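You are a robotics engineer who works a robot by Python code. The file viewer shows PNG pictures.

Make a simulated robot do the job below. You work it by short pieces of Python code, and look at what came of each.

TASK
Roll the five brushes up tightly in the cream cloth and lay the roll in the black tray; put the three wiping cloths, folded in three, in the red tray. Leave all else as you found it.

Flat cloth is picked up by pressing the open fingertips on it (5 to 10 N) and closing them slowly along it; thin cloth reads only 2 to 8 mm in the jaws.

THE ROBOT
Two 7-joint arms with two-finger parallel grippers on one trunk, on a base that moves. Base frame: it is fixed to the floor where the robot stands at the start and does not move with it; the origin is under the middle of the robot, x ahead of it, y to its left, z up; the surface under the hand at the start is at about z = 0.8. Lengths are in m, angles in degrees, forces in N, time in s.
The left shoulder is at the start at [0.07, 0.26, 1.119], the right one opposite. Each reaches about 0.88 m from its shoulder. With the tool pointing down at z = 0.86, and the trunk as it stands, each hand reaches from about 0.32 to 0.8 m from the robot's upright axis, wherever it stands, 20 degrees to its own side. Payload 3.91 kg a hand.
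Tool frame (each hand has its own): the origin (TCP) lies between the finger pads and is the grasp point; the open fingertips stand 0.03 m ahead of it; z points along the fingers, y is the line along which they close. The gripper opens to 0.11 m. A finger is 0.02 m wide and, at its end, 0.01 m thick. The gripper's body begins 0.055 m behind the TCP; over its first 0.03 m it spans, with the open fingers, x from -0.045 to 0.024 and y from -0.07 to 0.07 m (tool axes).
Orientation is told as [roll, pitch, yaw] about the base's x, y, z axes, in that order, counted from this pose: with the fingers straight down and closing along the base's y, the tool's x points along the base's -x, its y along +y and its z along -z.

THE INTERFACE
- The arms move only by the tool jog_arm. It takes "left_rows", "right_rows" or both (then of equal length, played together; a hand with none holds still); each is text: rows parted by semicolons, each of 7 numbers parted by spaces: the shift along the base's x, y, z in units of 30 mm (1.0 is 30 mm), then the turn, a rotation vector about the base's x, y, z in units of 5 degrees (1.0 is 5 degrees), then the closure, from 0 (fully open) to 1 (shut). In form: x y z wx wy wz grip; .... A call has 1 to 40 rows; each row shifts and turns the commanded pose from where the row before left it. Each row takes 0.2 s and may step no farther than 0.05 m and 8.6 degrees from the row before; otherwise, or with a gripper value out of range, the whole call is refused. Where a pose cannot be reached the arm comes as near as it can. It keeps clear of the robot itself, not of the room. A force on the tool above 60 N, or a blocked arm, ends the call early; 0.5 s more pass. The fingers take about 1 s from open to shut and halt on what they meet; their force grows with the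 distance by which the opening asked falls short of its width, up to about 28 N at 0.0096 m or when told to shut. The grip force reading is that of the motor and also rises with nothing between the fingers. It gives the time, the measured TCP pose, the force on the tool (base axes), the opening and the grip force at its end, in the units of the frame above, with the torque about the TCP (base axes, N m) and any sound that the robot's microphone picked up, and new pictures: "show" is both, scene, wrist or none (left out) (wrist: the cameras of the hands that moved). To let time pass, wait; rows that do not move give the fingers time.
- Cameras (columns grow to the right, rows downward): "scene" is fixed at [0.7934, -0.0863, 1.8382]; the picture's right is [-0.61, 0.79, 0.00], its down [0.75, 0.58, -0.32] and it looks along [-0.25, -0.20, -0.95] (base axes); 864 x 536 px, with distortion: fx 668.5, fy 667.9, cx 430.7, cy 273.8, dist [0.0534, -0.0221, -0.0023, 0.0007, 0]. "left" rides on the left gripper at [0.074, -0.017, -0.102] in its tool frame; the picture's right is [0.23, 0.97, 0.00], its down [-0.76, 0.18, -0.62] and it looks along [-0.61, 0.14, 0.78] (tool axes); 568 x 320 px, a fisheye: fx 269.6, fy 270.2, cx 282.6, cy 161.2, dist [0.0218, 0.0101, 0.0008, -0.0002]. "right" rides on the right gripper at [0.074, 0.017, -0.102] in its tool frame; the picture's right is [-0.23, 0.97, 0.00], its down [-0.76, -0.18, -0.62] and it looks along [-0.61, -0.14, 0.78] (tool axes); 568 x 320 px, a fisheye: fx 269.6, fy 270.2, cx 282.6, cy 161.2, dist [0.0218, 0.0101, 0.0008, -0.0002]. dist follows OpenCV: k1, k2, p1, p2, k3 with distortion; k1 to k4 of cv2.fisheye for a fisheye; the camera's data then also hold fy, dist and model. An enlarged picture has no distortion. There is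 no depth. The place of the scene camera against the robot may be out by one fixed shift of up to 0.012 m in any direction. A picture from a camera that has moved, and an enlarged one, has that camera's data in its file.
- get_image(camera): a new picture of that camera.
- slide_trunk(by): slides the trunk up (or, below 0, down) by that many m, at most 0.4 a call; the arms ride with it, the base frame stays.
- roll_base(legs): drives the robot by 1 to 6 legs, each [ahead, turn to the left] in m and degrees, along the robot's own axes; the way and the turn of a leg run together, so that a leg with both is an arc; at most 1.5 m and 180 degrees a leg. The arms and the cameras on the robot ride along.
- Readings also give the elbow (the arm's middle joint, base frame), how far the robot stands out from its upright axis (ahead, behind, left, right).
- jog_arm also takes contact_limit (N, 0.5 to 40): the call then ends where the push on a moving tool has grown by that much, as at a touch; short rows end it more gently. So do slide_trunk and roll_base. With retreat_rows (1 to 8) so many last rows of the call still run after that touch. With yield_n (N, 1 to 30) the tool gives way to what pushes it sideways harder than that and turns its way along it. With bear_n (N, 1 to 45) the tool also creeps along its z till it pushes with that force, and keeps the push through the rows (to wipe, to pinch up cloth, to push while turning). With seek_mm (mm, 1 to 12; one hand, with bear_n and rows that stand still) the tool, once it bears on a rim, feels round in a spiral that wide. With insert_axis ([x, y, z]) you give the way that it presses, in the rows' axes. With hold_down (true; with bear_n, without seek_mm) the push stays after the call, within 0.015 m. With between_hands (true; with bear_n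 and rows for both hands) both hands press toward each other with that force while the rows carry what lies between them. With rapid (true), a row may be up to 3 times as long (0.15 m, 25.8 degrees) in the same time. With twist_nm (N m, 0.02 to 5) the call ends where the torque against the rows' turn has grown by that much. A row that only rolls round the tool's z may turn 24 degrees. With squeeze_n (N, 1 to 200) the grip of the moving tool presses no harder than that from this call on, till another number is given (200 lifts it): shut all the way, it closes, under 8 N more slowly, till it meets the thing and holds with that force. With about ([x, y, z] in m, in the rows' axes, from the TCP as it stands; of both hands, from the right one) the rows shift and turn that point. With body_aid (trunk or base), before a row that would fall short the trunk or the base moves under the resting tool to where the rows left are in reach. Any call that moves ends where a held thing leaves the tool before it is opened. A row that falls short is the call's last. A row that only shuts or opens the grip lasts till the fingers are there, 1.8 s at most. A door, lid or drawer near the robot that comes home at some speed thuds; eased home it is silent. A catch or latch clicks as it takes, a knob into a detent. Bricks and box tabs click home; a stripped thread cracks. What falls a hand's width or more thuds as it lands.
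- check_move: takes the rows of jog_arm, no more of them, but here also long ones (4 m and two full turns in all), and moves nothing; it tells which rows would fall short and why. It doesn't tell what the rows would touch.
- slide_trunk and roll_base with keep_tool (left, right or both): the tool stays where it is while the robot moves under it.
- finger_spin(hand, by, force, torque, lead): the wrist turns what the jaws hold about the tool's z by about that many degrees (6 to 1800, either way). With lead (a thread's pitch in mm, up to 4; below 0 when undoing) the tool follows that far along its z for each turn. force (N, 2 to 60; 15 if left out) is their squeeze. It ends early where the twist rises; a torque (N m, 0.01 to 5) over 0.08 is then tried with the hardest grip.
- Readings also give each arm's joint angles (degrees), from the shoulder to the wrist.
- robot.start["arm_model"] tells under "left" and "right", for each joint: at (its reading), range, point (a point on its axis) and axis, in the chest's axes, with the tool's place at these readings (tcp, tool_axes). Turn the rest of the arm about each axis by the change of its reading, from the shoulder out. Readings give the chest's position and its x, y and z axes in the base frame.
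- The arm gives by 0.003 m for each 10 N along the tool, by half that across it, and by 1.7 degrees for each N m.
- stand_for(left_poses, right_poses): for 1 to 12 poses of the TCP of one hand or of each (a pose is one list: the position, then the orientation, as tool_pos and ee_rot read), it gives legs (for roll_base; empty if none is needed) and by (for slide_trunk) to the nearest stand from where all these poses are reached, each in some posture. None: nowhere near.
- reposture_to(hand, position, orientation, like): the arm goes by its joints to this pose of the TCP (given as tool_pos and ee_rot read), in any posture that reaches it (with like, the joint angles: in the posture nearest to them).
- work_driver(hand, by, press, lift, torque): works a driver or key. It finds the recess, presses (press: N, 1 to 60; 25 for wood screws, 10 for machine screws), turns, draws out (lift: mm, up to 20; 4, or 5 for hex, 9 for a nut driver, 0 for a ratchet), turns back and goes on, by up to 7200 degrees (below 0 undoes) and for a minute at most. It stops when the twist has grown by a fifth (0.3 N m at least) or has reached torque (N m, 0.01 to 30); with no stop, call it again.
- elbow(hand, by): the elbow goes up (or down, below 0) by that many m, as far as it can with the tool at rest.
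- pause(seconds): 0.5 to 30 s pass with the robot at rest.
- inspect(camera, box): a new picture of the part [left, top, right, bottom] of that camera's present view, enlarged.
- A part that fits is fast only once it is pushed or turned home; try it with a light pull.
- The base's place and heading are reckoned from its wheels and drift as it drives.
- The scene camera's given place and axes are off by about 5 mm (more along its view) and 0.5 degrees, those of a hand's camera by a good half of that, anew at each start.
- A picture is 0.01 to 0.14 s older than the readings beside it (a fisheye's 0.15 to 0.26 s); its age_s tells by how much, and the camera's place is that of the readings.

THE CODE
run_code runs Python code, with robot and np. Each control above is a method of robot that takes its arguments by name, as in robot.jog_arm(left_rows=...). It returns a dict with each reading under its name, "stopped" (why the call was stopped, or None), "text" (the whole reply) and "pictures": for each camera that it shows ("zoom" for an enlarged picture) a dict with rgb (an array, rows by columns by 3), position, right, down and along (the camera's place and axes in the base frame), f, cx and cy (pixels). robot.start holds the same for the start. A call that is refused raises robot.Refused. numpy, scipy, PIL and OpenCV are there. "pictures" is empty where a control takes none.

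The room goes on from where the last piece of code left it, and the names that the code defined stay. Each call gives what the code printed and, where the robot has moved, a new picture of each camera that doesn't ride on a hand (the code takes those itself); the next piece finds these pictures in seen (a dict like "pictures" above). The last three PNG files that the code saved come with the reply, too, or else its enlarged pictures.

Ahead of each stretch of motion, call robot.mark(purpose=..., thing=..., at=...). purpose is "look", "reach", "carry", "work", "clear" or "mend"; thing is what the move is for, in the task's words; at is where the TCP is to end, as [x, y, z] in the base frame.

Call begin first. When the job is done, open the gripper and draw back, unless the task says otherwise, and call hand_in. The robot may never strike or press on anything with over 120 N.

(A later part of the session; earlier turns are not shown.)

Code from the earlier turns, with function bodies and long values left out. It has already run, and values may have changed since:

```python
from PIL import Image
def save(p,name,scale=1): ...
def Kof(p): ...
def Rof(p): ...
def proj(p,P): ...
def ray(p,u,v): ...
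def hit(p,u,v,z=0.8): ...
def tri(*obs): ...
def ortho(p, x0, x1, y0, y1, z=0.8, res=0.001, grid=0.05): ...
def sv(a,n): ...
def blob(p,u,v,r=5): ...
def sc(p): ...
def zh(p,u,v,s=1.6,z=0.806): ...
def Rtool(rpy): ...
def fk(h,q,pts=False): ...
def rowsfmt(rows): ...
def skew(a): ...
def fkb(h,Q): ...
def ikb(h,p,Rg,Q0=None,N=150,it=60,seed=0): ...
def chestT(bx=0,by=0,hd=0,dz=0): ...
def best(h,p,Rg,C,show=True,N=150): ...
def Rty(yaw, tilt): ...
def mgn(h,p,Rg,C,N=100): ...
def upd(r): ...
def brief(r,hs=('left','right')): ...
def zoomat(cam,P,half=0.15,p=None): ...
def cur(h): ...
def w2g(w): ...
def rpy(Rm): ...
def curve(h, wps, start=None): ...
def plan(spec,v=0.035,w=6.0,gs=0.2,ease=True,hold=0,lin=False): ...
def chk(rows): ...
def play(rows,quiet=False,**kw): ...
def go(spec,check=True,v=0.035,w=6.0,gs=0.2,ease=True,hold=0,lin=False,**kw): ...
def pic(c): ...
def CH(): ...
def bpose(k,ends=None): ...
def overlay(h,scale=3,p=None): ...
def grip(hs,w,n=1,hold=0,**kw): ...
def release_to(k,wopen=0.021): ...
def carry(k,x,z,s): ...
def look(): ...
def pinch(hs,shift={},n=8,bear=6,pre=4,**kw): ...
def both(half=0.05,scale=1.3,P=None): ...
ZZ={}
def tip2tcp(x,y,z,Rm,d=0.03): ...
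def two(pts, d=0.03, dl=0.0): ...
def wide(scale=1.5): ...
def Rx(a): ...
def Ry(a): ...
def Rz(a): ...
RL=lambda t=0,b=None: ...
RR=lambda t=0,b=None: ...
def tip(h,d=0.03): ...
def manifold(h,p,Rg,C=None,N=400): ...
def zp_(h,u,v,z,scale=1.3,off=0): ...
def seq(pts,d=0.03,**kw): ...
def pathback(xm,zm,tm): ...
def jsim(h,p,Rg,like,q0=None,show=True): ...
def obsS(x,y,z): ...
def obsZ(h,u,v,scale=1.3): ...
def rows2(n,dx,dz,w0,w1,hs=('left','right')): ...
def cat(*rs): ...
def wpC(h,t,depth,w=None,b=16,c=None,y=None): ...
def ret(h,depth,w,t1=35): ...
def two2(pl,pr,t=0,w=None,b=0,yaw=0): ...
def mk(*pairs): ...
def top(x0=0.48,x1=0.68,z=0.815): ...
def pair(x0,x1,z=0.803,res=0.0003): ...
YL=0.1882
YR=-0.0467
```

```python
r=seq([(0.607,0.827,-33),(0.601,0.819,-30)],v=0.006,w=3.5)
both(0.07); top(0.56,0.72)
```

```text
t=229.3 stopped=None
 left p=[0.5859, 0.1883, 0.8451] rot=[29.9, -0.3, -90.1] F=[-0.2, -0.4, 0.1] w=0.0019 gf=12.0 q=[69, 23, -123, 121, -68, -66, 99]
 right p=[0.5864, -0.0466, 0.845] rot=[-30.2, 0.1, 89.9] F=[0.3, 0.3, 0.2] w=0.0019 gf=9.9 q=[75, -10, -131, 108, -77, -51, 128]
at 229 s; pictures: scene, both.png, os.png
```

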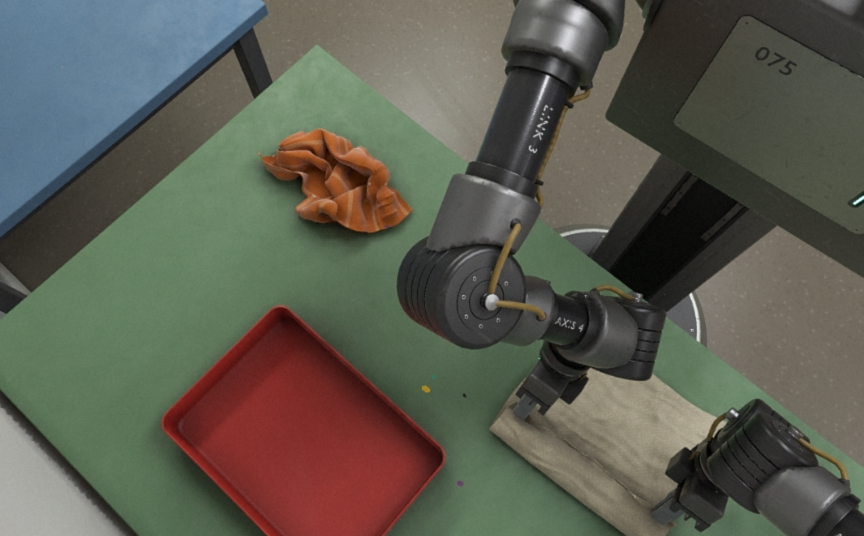

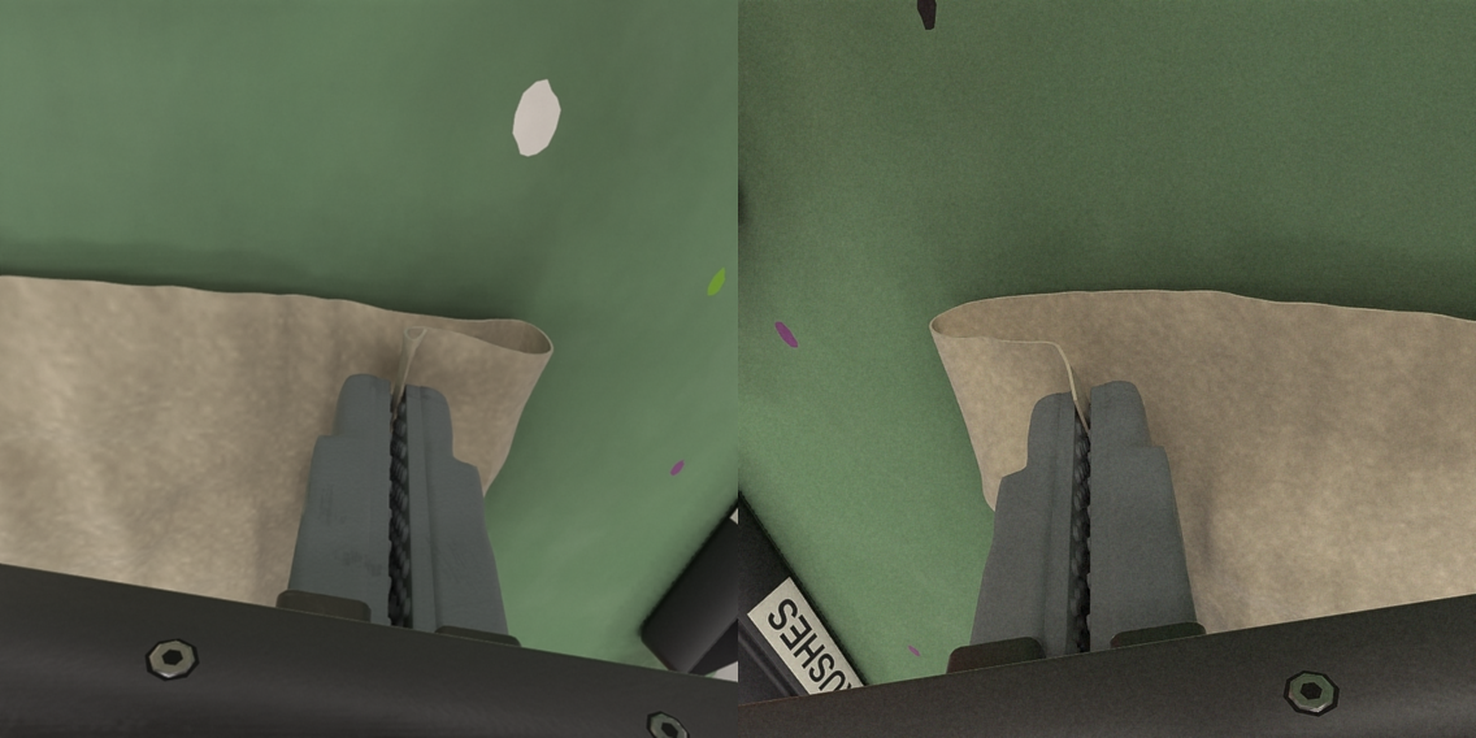

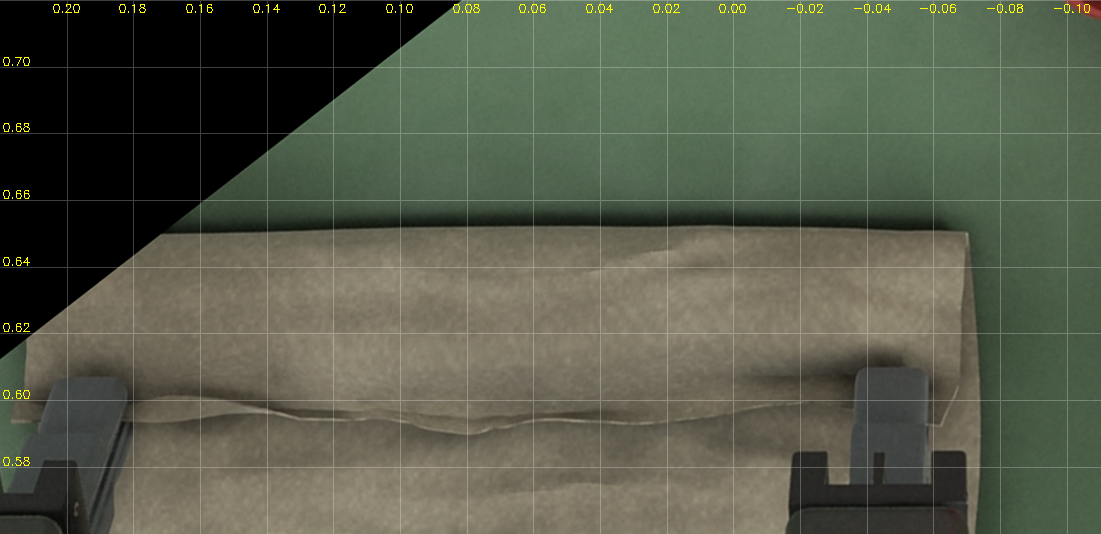

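```python
Rl=RL(-30);Rr=RR(-30)
spec={'left':[(tip2tcp(0.597,YL,0.818,Rl),Rl,0.011),(tip2tcp(0.590,YL,0.836,RL(-24)),RL(-24),0.012),(tip2tcp(0.55,0.192,0.855,RL(-8)),RL(-8),0.02),([0.425,0.196,0.868],RL(0),0.026)],
      'right':[(tip2tcp(0.597,YR,0.818,Rr),Rr,0.011),(tip2tcp(0.590,YR,0.836,RR(-24)),RR(-24),0.012),(tip2tcp(0.55,-0.047,0.855,RR(-8)),RR(-8),0.02),([0.425,-0.048,0.868],RR(0),0.026)]}
rows=plan(spec,v=0.03,w=5,gs=0.04)
print(len(rows['left']),chk(rows))
for h,y in(('left',0.196),('right',-0.048)):
    for t in (0,10,20):
        print(h,t,best(h,np.array([0.425,y,0.832]),(RL if h=='left' else RR)(t),CH()))
```

```text
13 every row is in reach
left 0 (12, [70, 17, -134, 132, -62, -46, 110], [0.6, 0.35, 1.17])
left 10 (17, [68, 24, -124, 127, -64, -32, 99], [0.58, 0.39, 1.17])
left 20 (21, [69, 26, -121, 122, -63, -17, 92], [0.58, 0.4, 1.17])
right 0 (15, [70, -8, -127, 119, -69, -33, 127], [0.6, -0.18, 1.17])
right 10 (19, [69, -1, -122, 115, -65, -23, 114], [0.61, -0.22, 1.17])
right 20 (23, [70, 1, -120, 110, -61, -10, 106], [0.61, -0.24, 1.17])
at 229 s; pictures: scene
```

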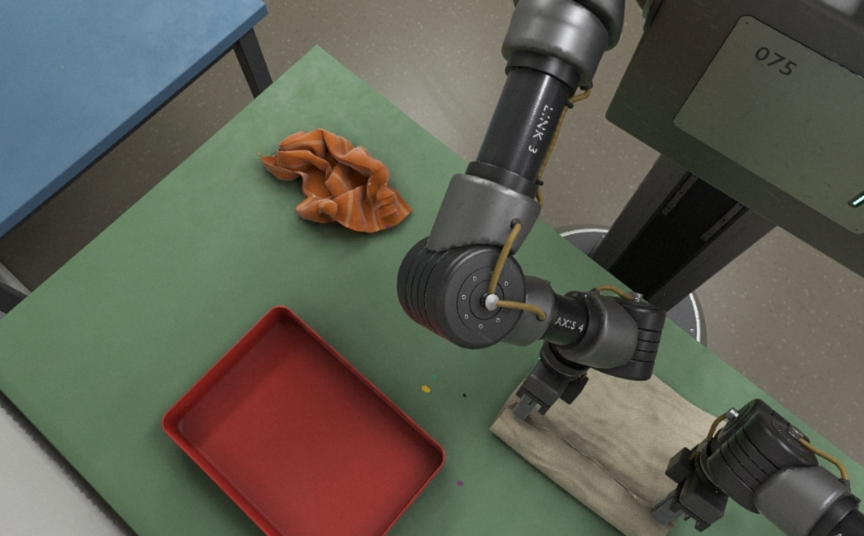

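```python
robot.mark(purpose='clear',thing='cream cloth, short flap',at=[0.57,YL,0.865])
rows=cat(rows2(1,-0.003,-0.001,0.012,0.012),rows2(3,0,0,0.012,0.012))
r=play(rows,quiet=True)
robot.mark(purpose='reach',thing='cream cloth, near corners',at=[0.425,0.196,0.868])
spec={'left':[(tip2tcp(0.586,YL,0.836,RL(-26)),RL(-26),0.012),(tip2tcp(0.545,0.192,0.850,RL(-8)),RL(-8),0.02),([0.425,0.196,0.868],RL(0),0.026)],
      'right':[(tip2tcp(0.586,YR,0.836,RR(-26)),RR(-26),0.012),(tip2tcp(0.545,-0.047,0.850,RR(-8)),RR(-8),0.02),([0.425,-0.048,0.868],RR(0),0.026)]}
r=go(spec,v=0.022,w=4)
wide(1.5); pair(0.38,0.68,res=0.0004)
```

```text
t=233.5 stopped=None
 left p=[0.4241, 0.1961, 0.8686] rot=[0.4, 0.2, -90.3] F=[0.3, -0.2, 0.0] w=0.0251 gf=0.0 q=[72, 16, -129, 139, -73, -44, 122]
 right p=[0.425, -0.0483, 0.8679] rot=[0.2, -0.1, 90.0] F=[0.1, 0.1, 0.1] w=0.0257 gf=0.0 q=[73, -8, -122, 124, -75, -31, 133]
at 234 s; pictures: scene, wide.png, o.png
```

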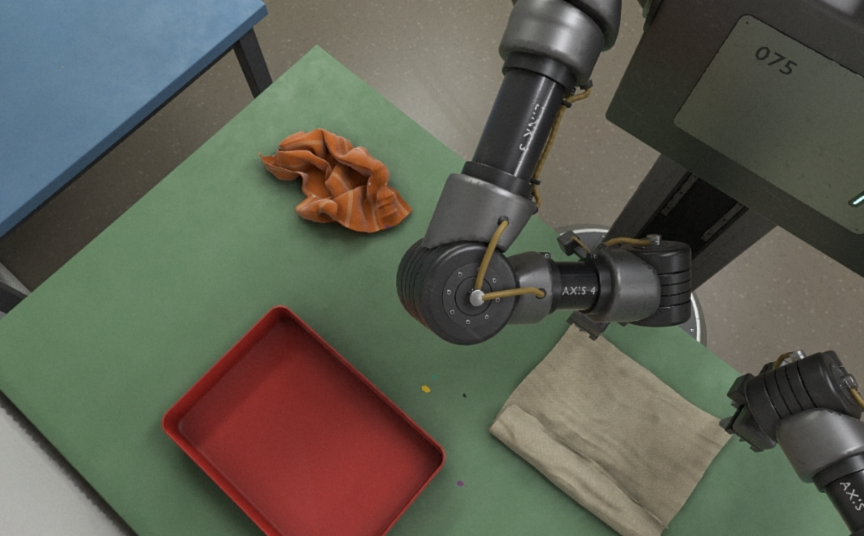

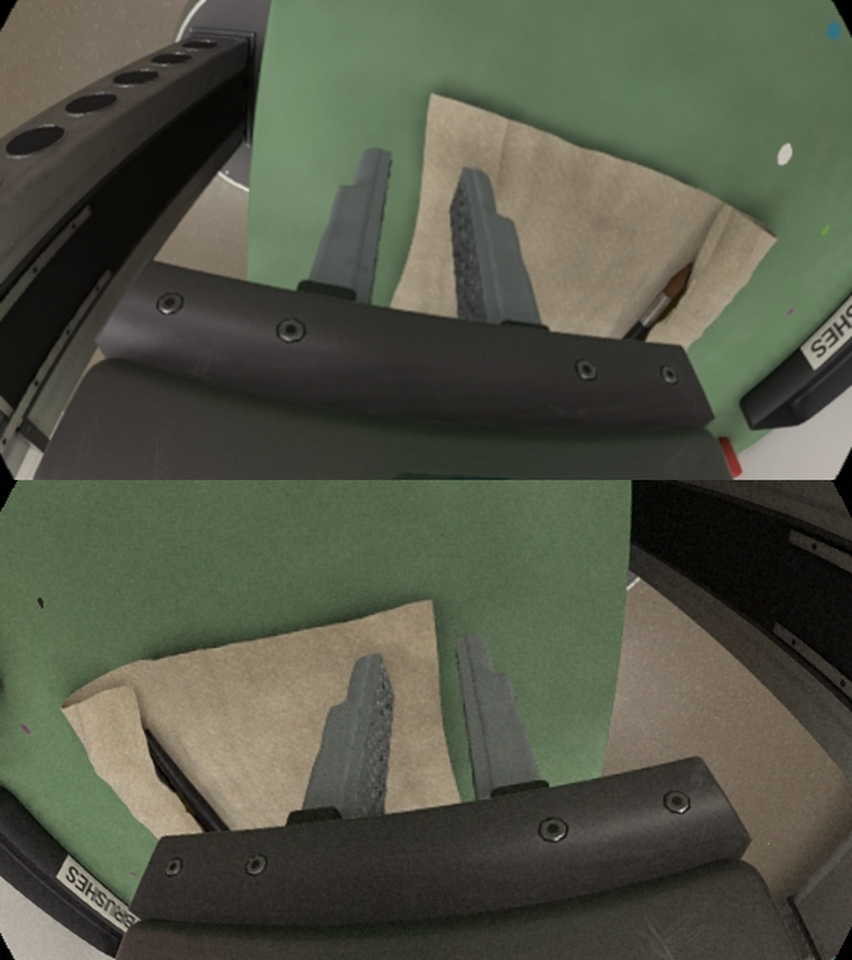

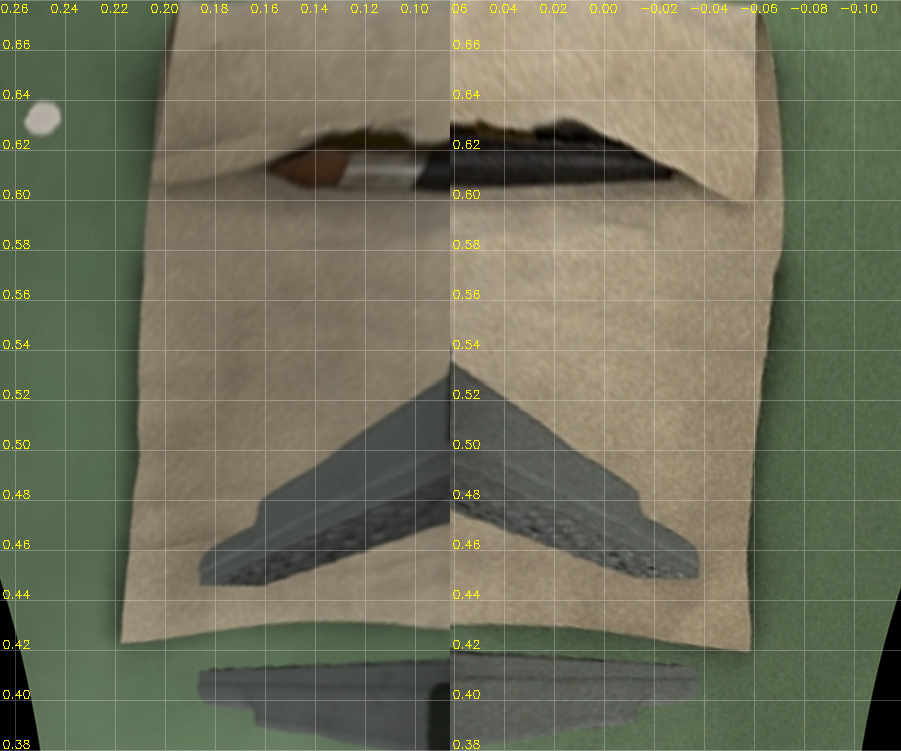

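```python
top(0.54,0.70)
a=zoomat('left',[0.62,0.17,0.812],0.05)['rgb'];b=zoomat('right',[0.62,-0.03,0.812],0.05)['rgb']
Image.fromarray(np.hstack([a,b])).save('z.png')
```

```text
at 234 s; pictures: os.png, z.png
```

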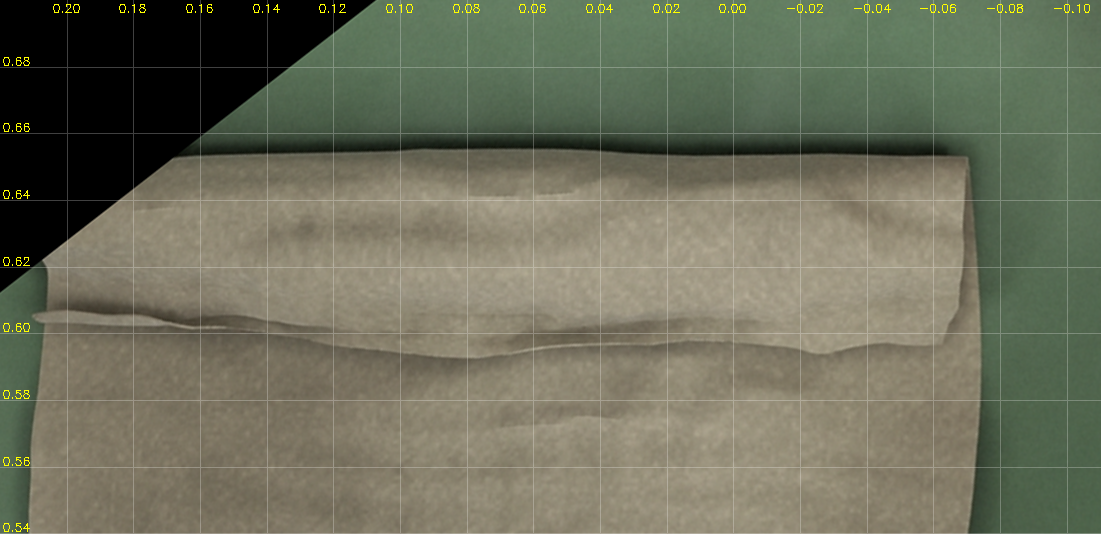

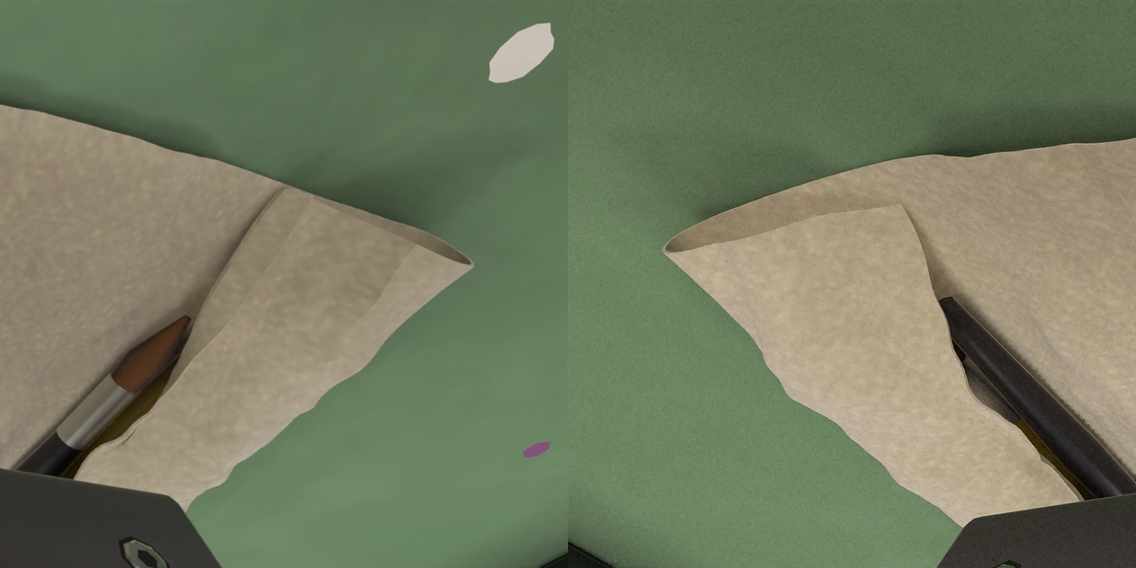

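```python
YL=0.199;YR=-0.041
robot.mark(purpose='reach',thing='cream cloth, near corners',at=[0.432,YL,0.832])
r=go({'left':[([0.4315,YL,0.8345],RL(0),0.026)],'right':[([0.428,YR,0.8345],RR(0),0.026)]},v=0.02)
r=pinch(['left','right'],{h:[0.011,0,0] for h in('left','right')},n=7,squeeze_n=200)
both(0.05)
```

```text
t=234.4 stopped=None
 left p=[0.432, 0.1987, 0.8343] rot=[0.0, -0.1, -89.8] F=[-0.1, 0.1, 0.3] w=0.0251 gf=0.0 q=[68, 21, -127, 131, -68, -45, 108]
 right p=[0.4283, -0.0408, 0.8342] rot=[0.2, 0.0, 90.0] F=[-0.2, 0.0, 0.4] w=0.0257 gf=0.1 q=[69, -7, -124, 118, -71, -32, 126]
t=237.2 stopped=None
 left p=[0.442, 0.1985, 0.8311] rot=[-0.1, 0.0, -89.7] F=[-1.0, -0.5, 3.4] w=0.0019 gf=17.3 q=[68, 23, -126, 129, -67, -44, 105]
 right p=[0.438, -0.0408, 0.8316] rot=[0.1, 0.1, 90.1] F=[-1.1, 0.2, 4.7] w=0.0022 gf=10.2 q=[69, -6, -124, 116, -70, -32, 123]
at 237 s; pictures: scene, both.png
```

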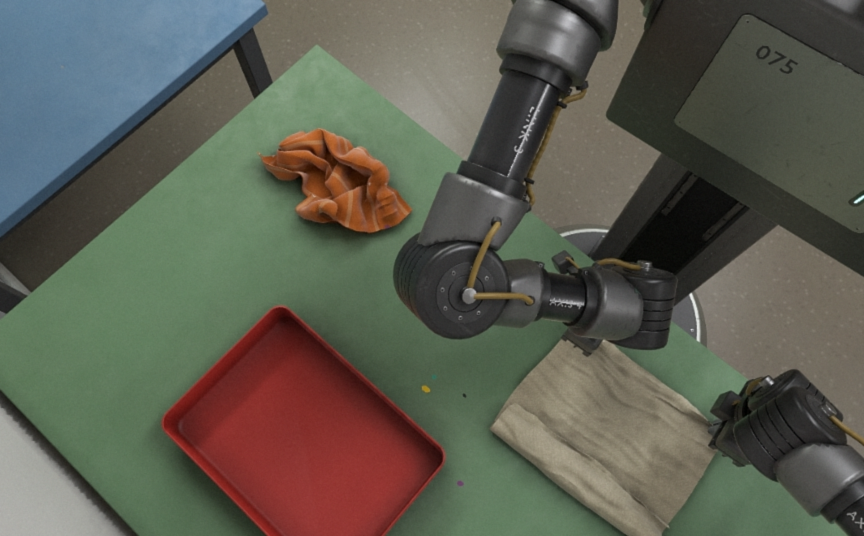

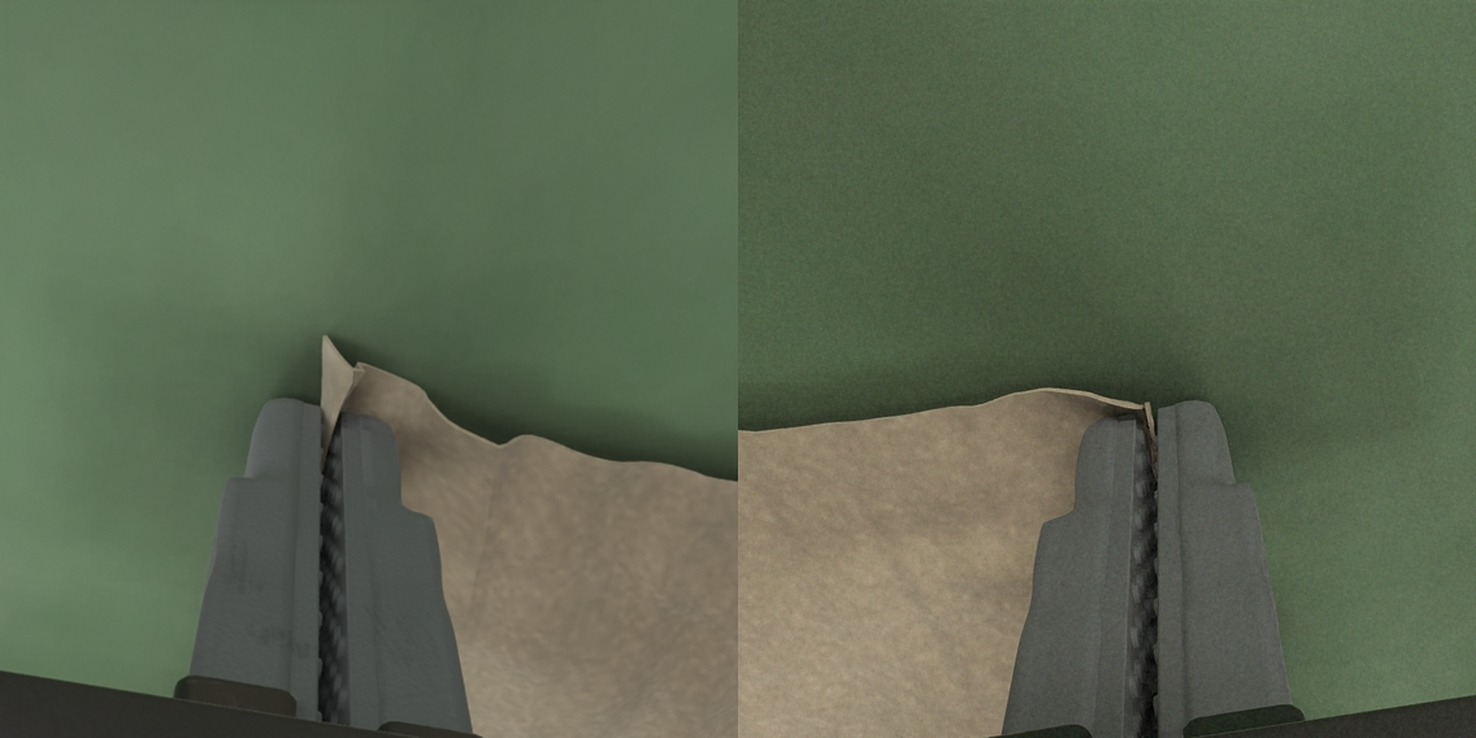

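```python
def tw(x,z,t,yl,yr,w=None,dl=0.0,b=0):
    return two2((x+dl,yl,z),(x,yr,z),t,w,b)
robot.mark(purpose='work',thing='cream cloth, wrap long part over the brushes',at=[0.70,0.191,0.94])
P=[]
for a,rr,t,dy in[(15,0.154,0,0),(40,0.150,0,-0.002),(65,0.150,0,-0.004),(90,0.151,3,-0.006),(112,0.151,8,-0.007),(130,0.149,14,-0.007)]:
    P.append(tw(0.601-rr*np.cos(np.radians(a)),0.808+rr*np.sin(np.radians(a)),t,0.199+dy,-0.0415+dy,dl=0.002))
r=go(mk(*P),v=0.025,w=4)
wide(1.5); top(0.54,0.72)
```

```text
t=240.9 stopped=None
 left p=[0.7066, 0.1924, 0.9499] rot=[-14.0, -0.2, -90.1] F=[0.3, -1.0, 0.2] w=0.0019 gf=17.3 q=[91, 19, -118, 83, -69, 17, 64]
 right p=[0.7053, -0.0486, 0.9499] rot=[13.6, -0.1, 90.2] F=[-0.1, 0.8, 0.3] w=0.0022 gf=9.8 q=[90, -1, -118, 72, -68, 22, 73]
at 241 s; pictures: scene, wide.png, os.png
```

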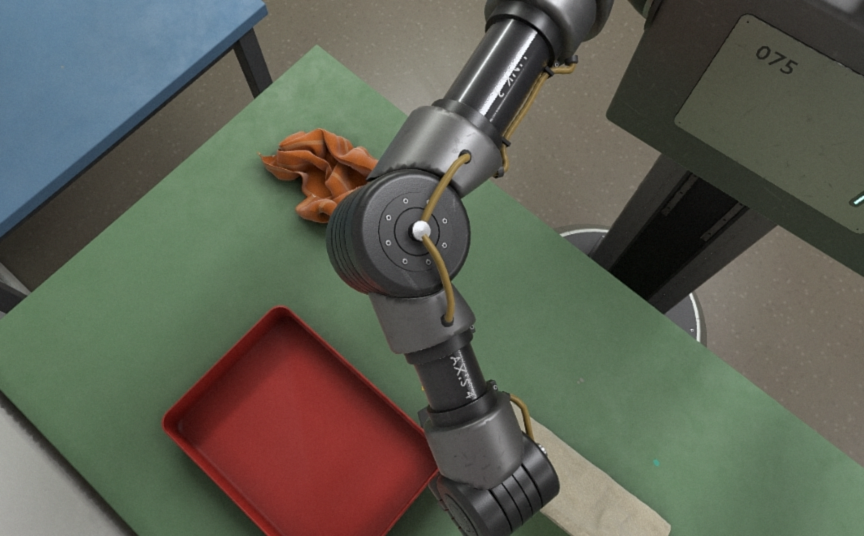

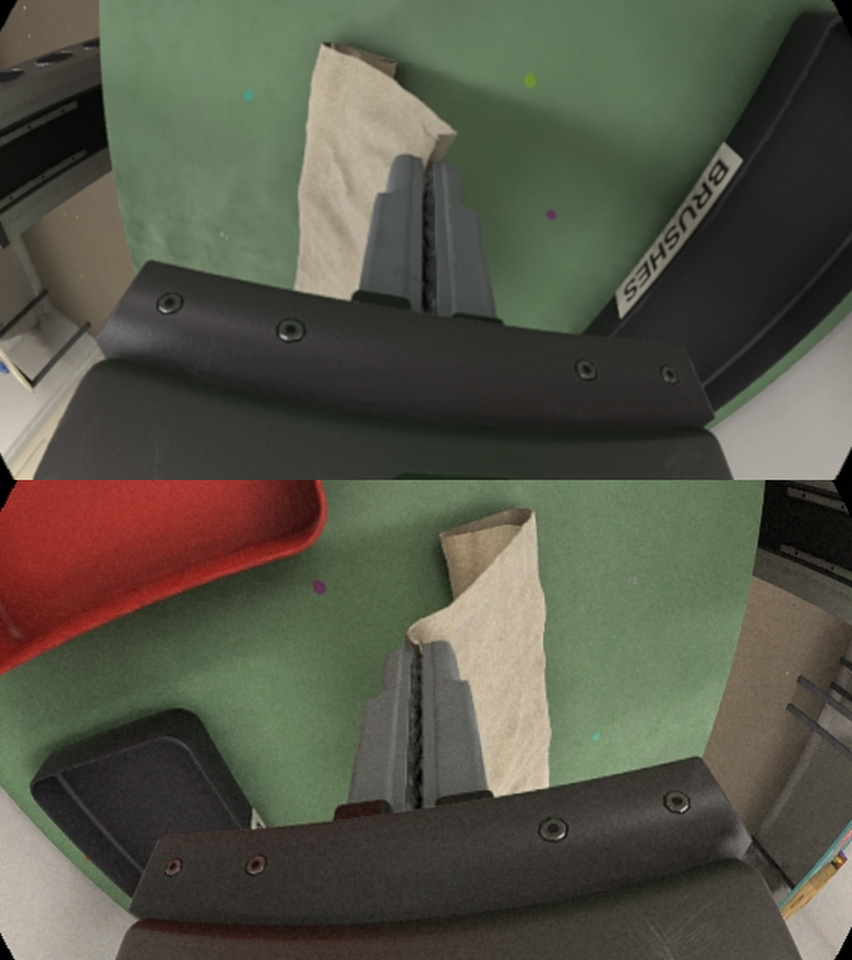

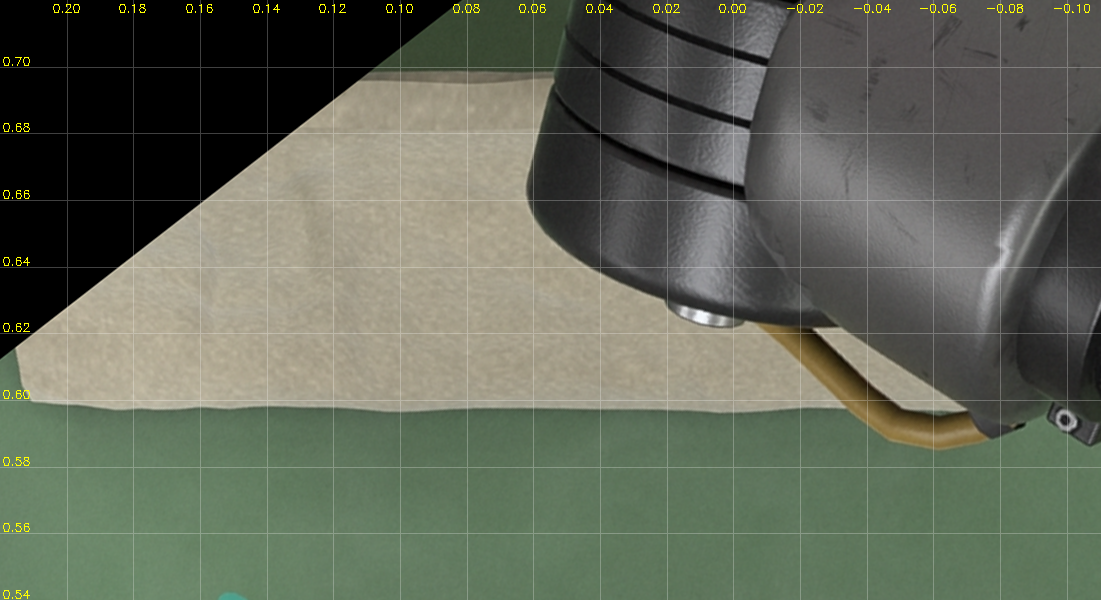

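```python
P=[tw(x,z,t,0.192,-0.0485,dl=0.002) for x,z,t in[(0.727,0.888,19),(0.744,0.852,22),(0.750,0.826,22)]]
r=go(mk(*P),v=0.014,w=4)
wide(1.5); top(0.56,0.78)
a=zoomat('left',[0.63,0.2,0.812],0.05)['rgb'];b=zoomat('right',[0.63,-0.06,0.812],0.05)['rgb']
Image.fromarray(np.hstack([a,b])).save('z.png')
```

```text
Traceback (most recent call last):
  File "code82", line 2, in <module>
    r=go(mk(*P),v=0.014,w=4)
  File "code12", line 50, in go
    if 'every row is in reach' not in t or 'fall short' in t: raise RuntimeError(t)
                                                              ^^^^^^^^^^^^^^^^^^^^^
RuntimeError: right hand would fall short: row 7, 8, 9 (row 7: joint 3 at its end (1 is at the shoulder); short by 0.014 m and 1.0 degrees; another posture of the arm reaches the last pose; with body_aid the robot looks for a place from which the rows are in reach)
at 241 s; pictures: scene
```

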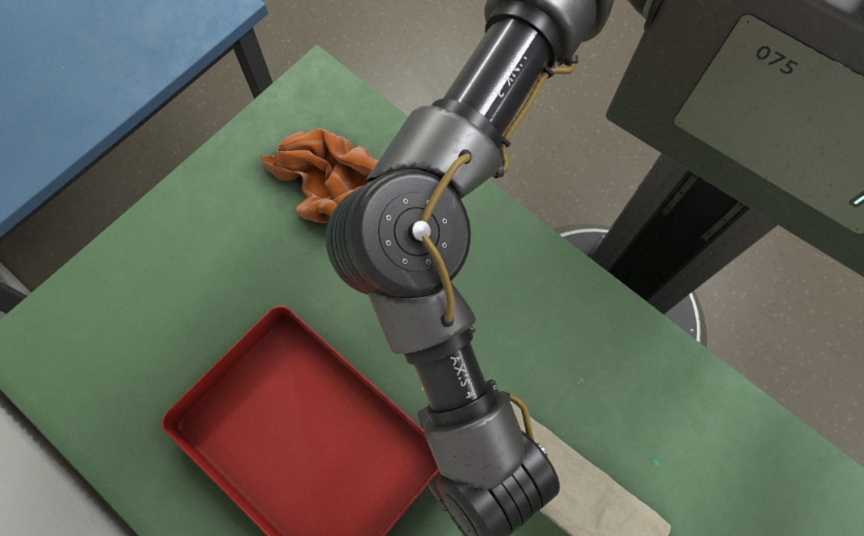

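```python
for t in (18,14,10,6,0):
    P=[tw(x,z,tt,0.192,-0.0485,dl=0.002) for x,z,tt in[(0.727,0.888,(14+t)/2),(0.744,0.852,t),(0.750,0.826,t),(0.747,0.812,t)]]
    print(t,chk(plan(mk(*P),v=0.014,w=4))[:150], best('right',P[-1][1][0],P[-1][1][1],CH()))
```

```text
18 right hand would fall short: row 8, 9 (row 8: joint 3 at its end (1 is at the shoulder); short by 0.006 m and 0.0 degrees; another posture of the arm  (10, [54, -13, -4, 18, -51, -91, -25], [0.58, -0.17, 1.13])
14 every row is in reach (11, [56, -12, -12, 17, -65, -82, -10], [0.58, -0.18, 1.14])
10 every row is in reach (12, [77, -11, -130, 40, -60, 27, 60], [0.61, -0.16, 1.22])
6 every row is in reach (16, [75, -7, -115, 45, -67, 10, 55], [0.62, -0.19, 1.21])
0 every row is in reach (20, [77, -3, -118, 58, -60, 3, 65], [0.63, -0.21, 1.22])
at 241 s; pictures: scene
```

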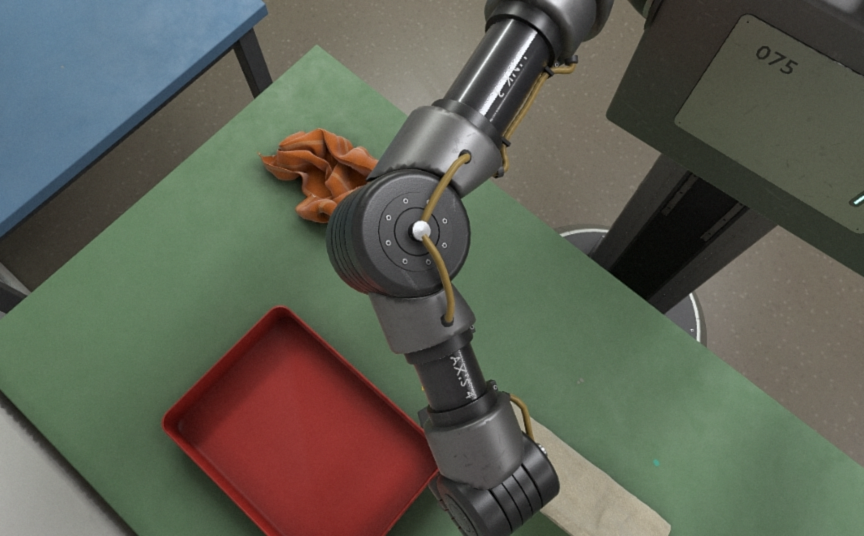

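```python
P=[tw(x,z,t,0.192,-0.0485,dl=0.002) for x,z,t in[(0.727,0.888,12),(0.744,0.852,10),(0.750,0.826,8)]]
r=go(mk(*P),v=0.014,w=4)
wide(1.5); top(0.56,0.78)
a=zoomat('left',[0.63,0.2,0.812],0.05)['rgb'];b=zoomat('right',[0.63,-0.06,0.812],0.05)['rgb']
Image.fromarray(np.hstack([a,b])).save('z.png')
```

```text
t=243.5 stopped=None
 left p=[0.757, 0.1919, 0.8558] rot=[-8.1, 0.0, -90.1] F=[0.1, -0.9, 0.2] w=0.0019 gf=16.6 q=[81, 12, -122, 62, -61, 14, 54]
 right p=[0.7546, -0.0485, 0.8551] rot=[8.5, 0.1, 89.8] F=[-0.1, 0.9, 0.2] w=0.0022 gf=10.2 q=[80, -9, -127, 46, -60, 23, 62]
at 244 s; pictures: scene, wide.png, os.png, z.png
```

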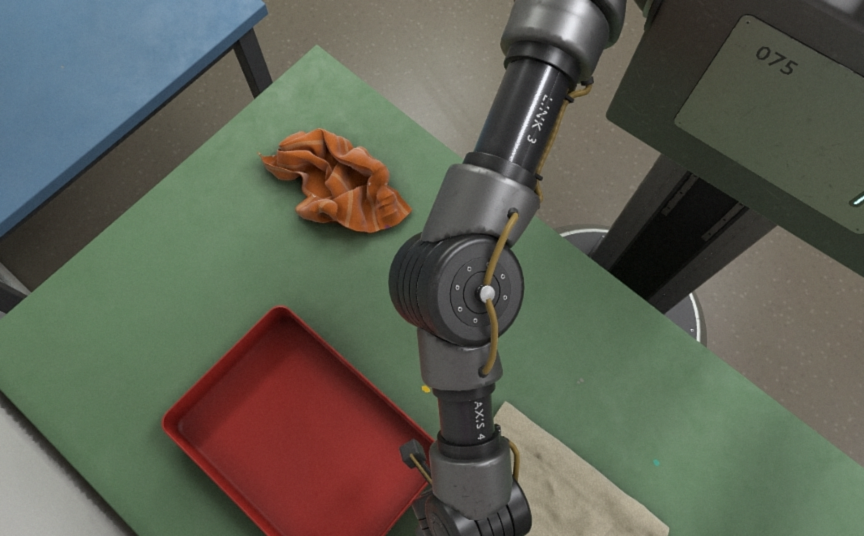

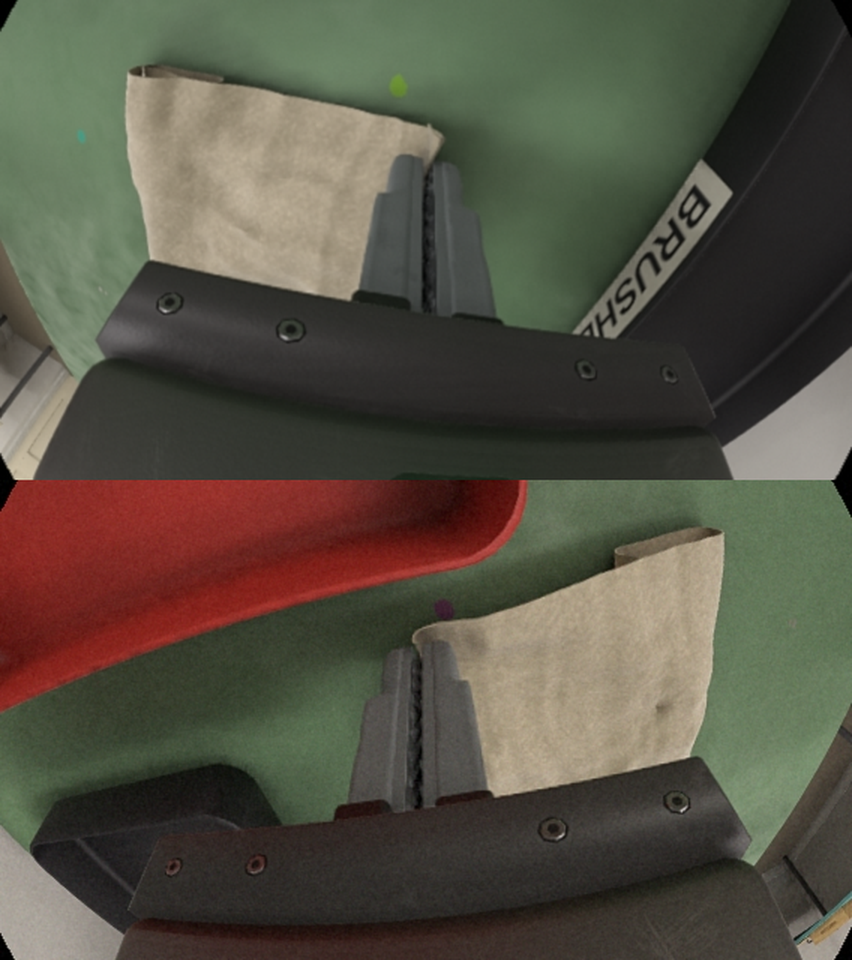

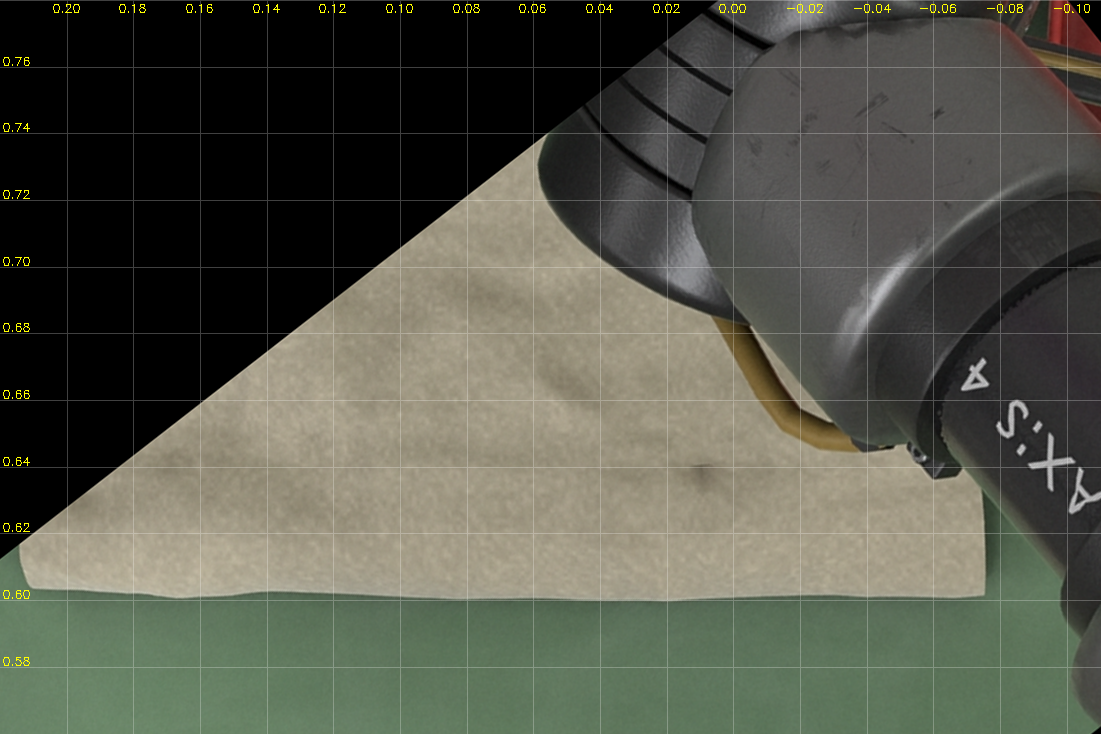

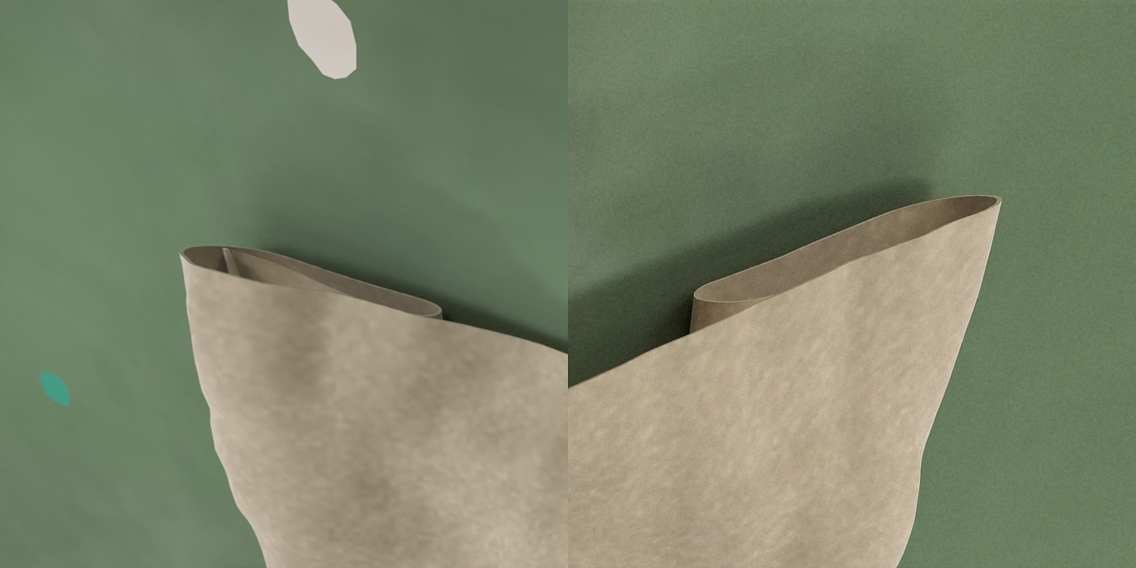

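```python
def ends(x=0.63,half=0.05):
    a=zoomat('left',[x,0.2,0.812],half);b=zoomat('right',[x,-0.06,0.812],half);ZZ['left']=a;ZZ['right']=b
    Image.fromarray(np.hstack([a['rgb'],b['rgb']])).save('z.png')
ends()
print('before', hit(ZZ['left'],442,312,0.808),hit(ZZ['left'],181,254,0.808),hit(ZZ['right'],693-568,296,0.812),hit(ZZ['right'],1001-568,200,0.812))
P=[tw(x,z,t,0.192,-0.0485,dl=0.002) for x,z,t in[(0.763,0.820,4)]]
r=go(mk(*P),v=0.006,w=3)
top(0.56,0.78); ends()
```

```text
before [0.65609633 0.20459977 0.808     ] [0.59587508 0.2012203  0.808     ] [ 0.66078121 -0.06792203  0.812     ] [ 0.59578572 -0.06918387  0.812     ]
t=244.5 stopped=None
 left p=[0.7666, 0.1922, 0.8499] rot=[-4.1, 0.1, -90.1] F=[0.0, -0.8, 0.2] w=0.0019 gf=16.8 q=[81, 13, -122, 64, -58, 9, 55]
 right p=[0.7647, -0.0484, 0.8507] rot=[3.8, 0.0, 90.2] F=[-0.1, 0.6, 0.1] w=0.0022 gf=10.4 q=[80, -8, -126, 49, -58, 17, 64]
at 245 s; pictures: scene, os.png, z.png
```

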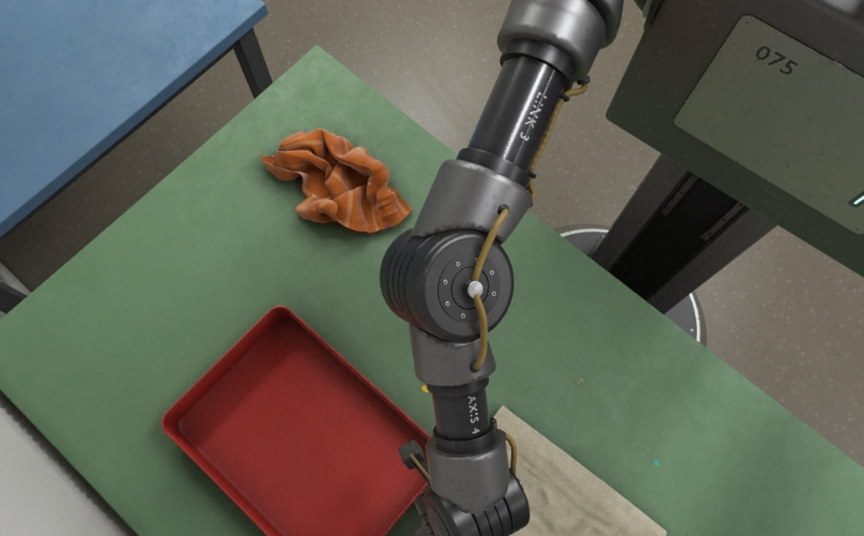

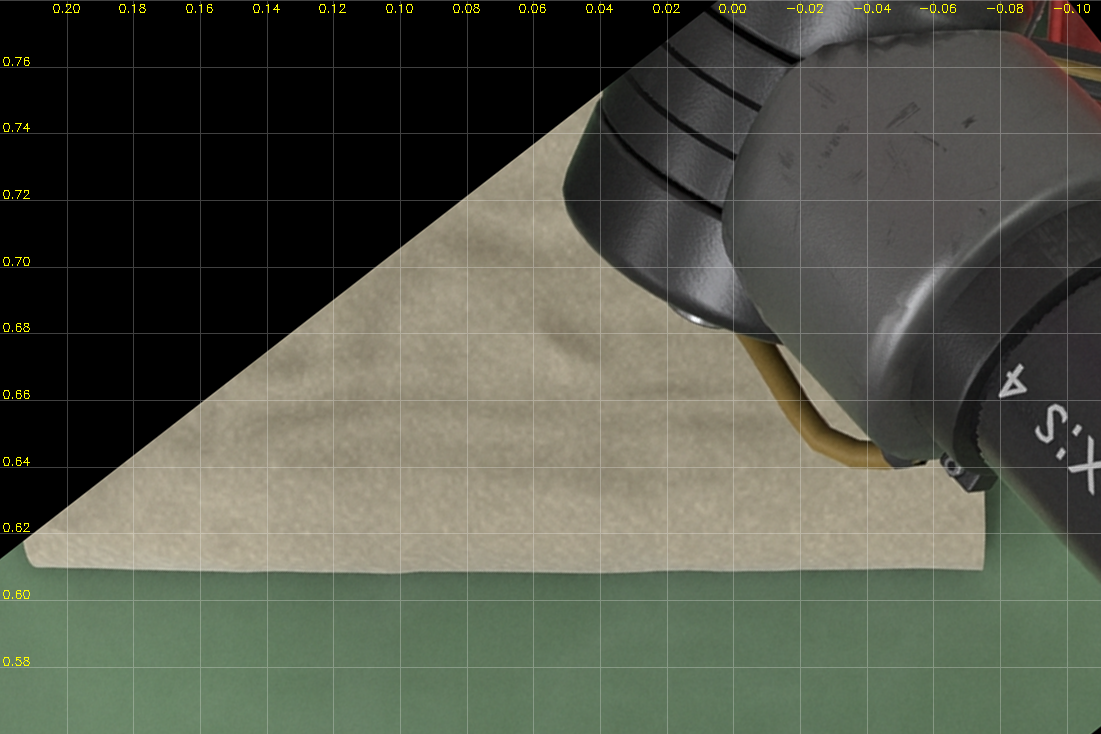

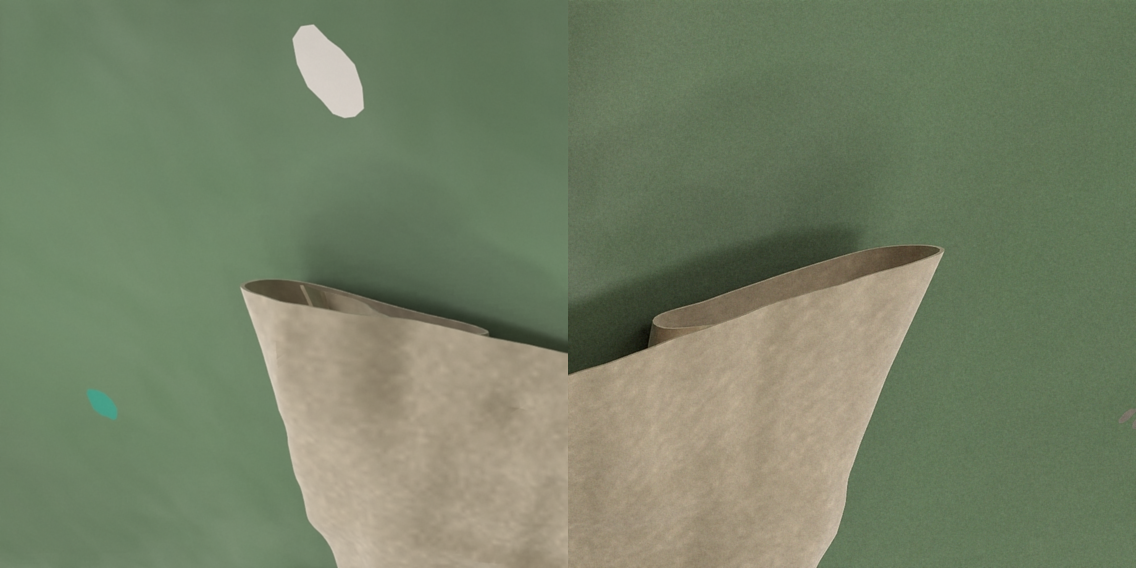

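```python
print('after', hit(ZZ['left'],488,333,0.808),hit(ZZ['left'],241,288,0.808),hit(ZZ['right'],653-568,322,0.812),hit(ZZ['right'],943-568,250,0.812))
wide(1.5)
```

```text
after [0.6632398  0.20513142 0.808     ] [0.60291355 0.20090854 0.808     ] [ 0.66575724 -0.06768557  0.812     ] [ 0.59984266 -0.06760397  0.812     ]
at 245 s; pictures: wide.png
```

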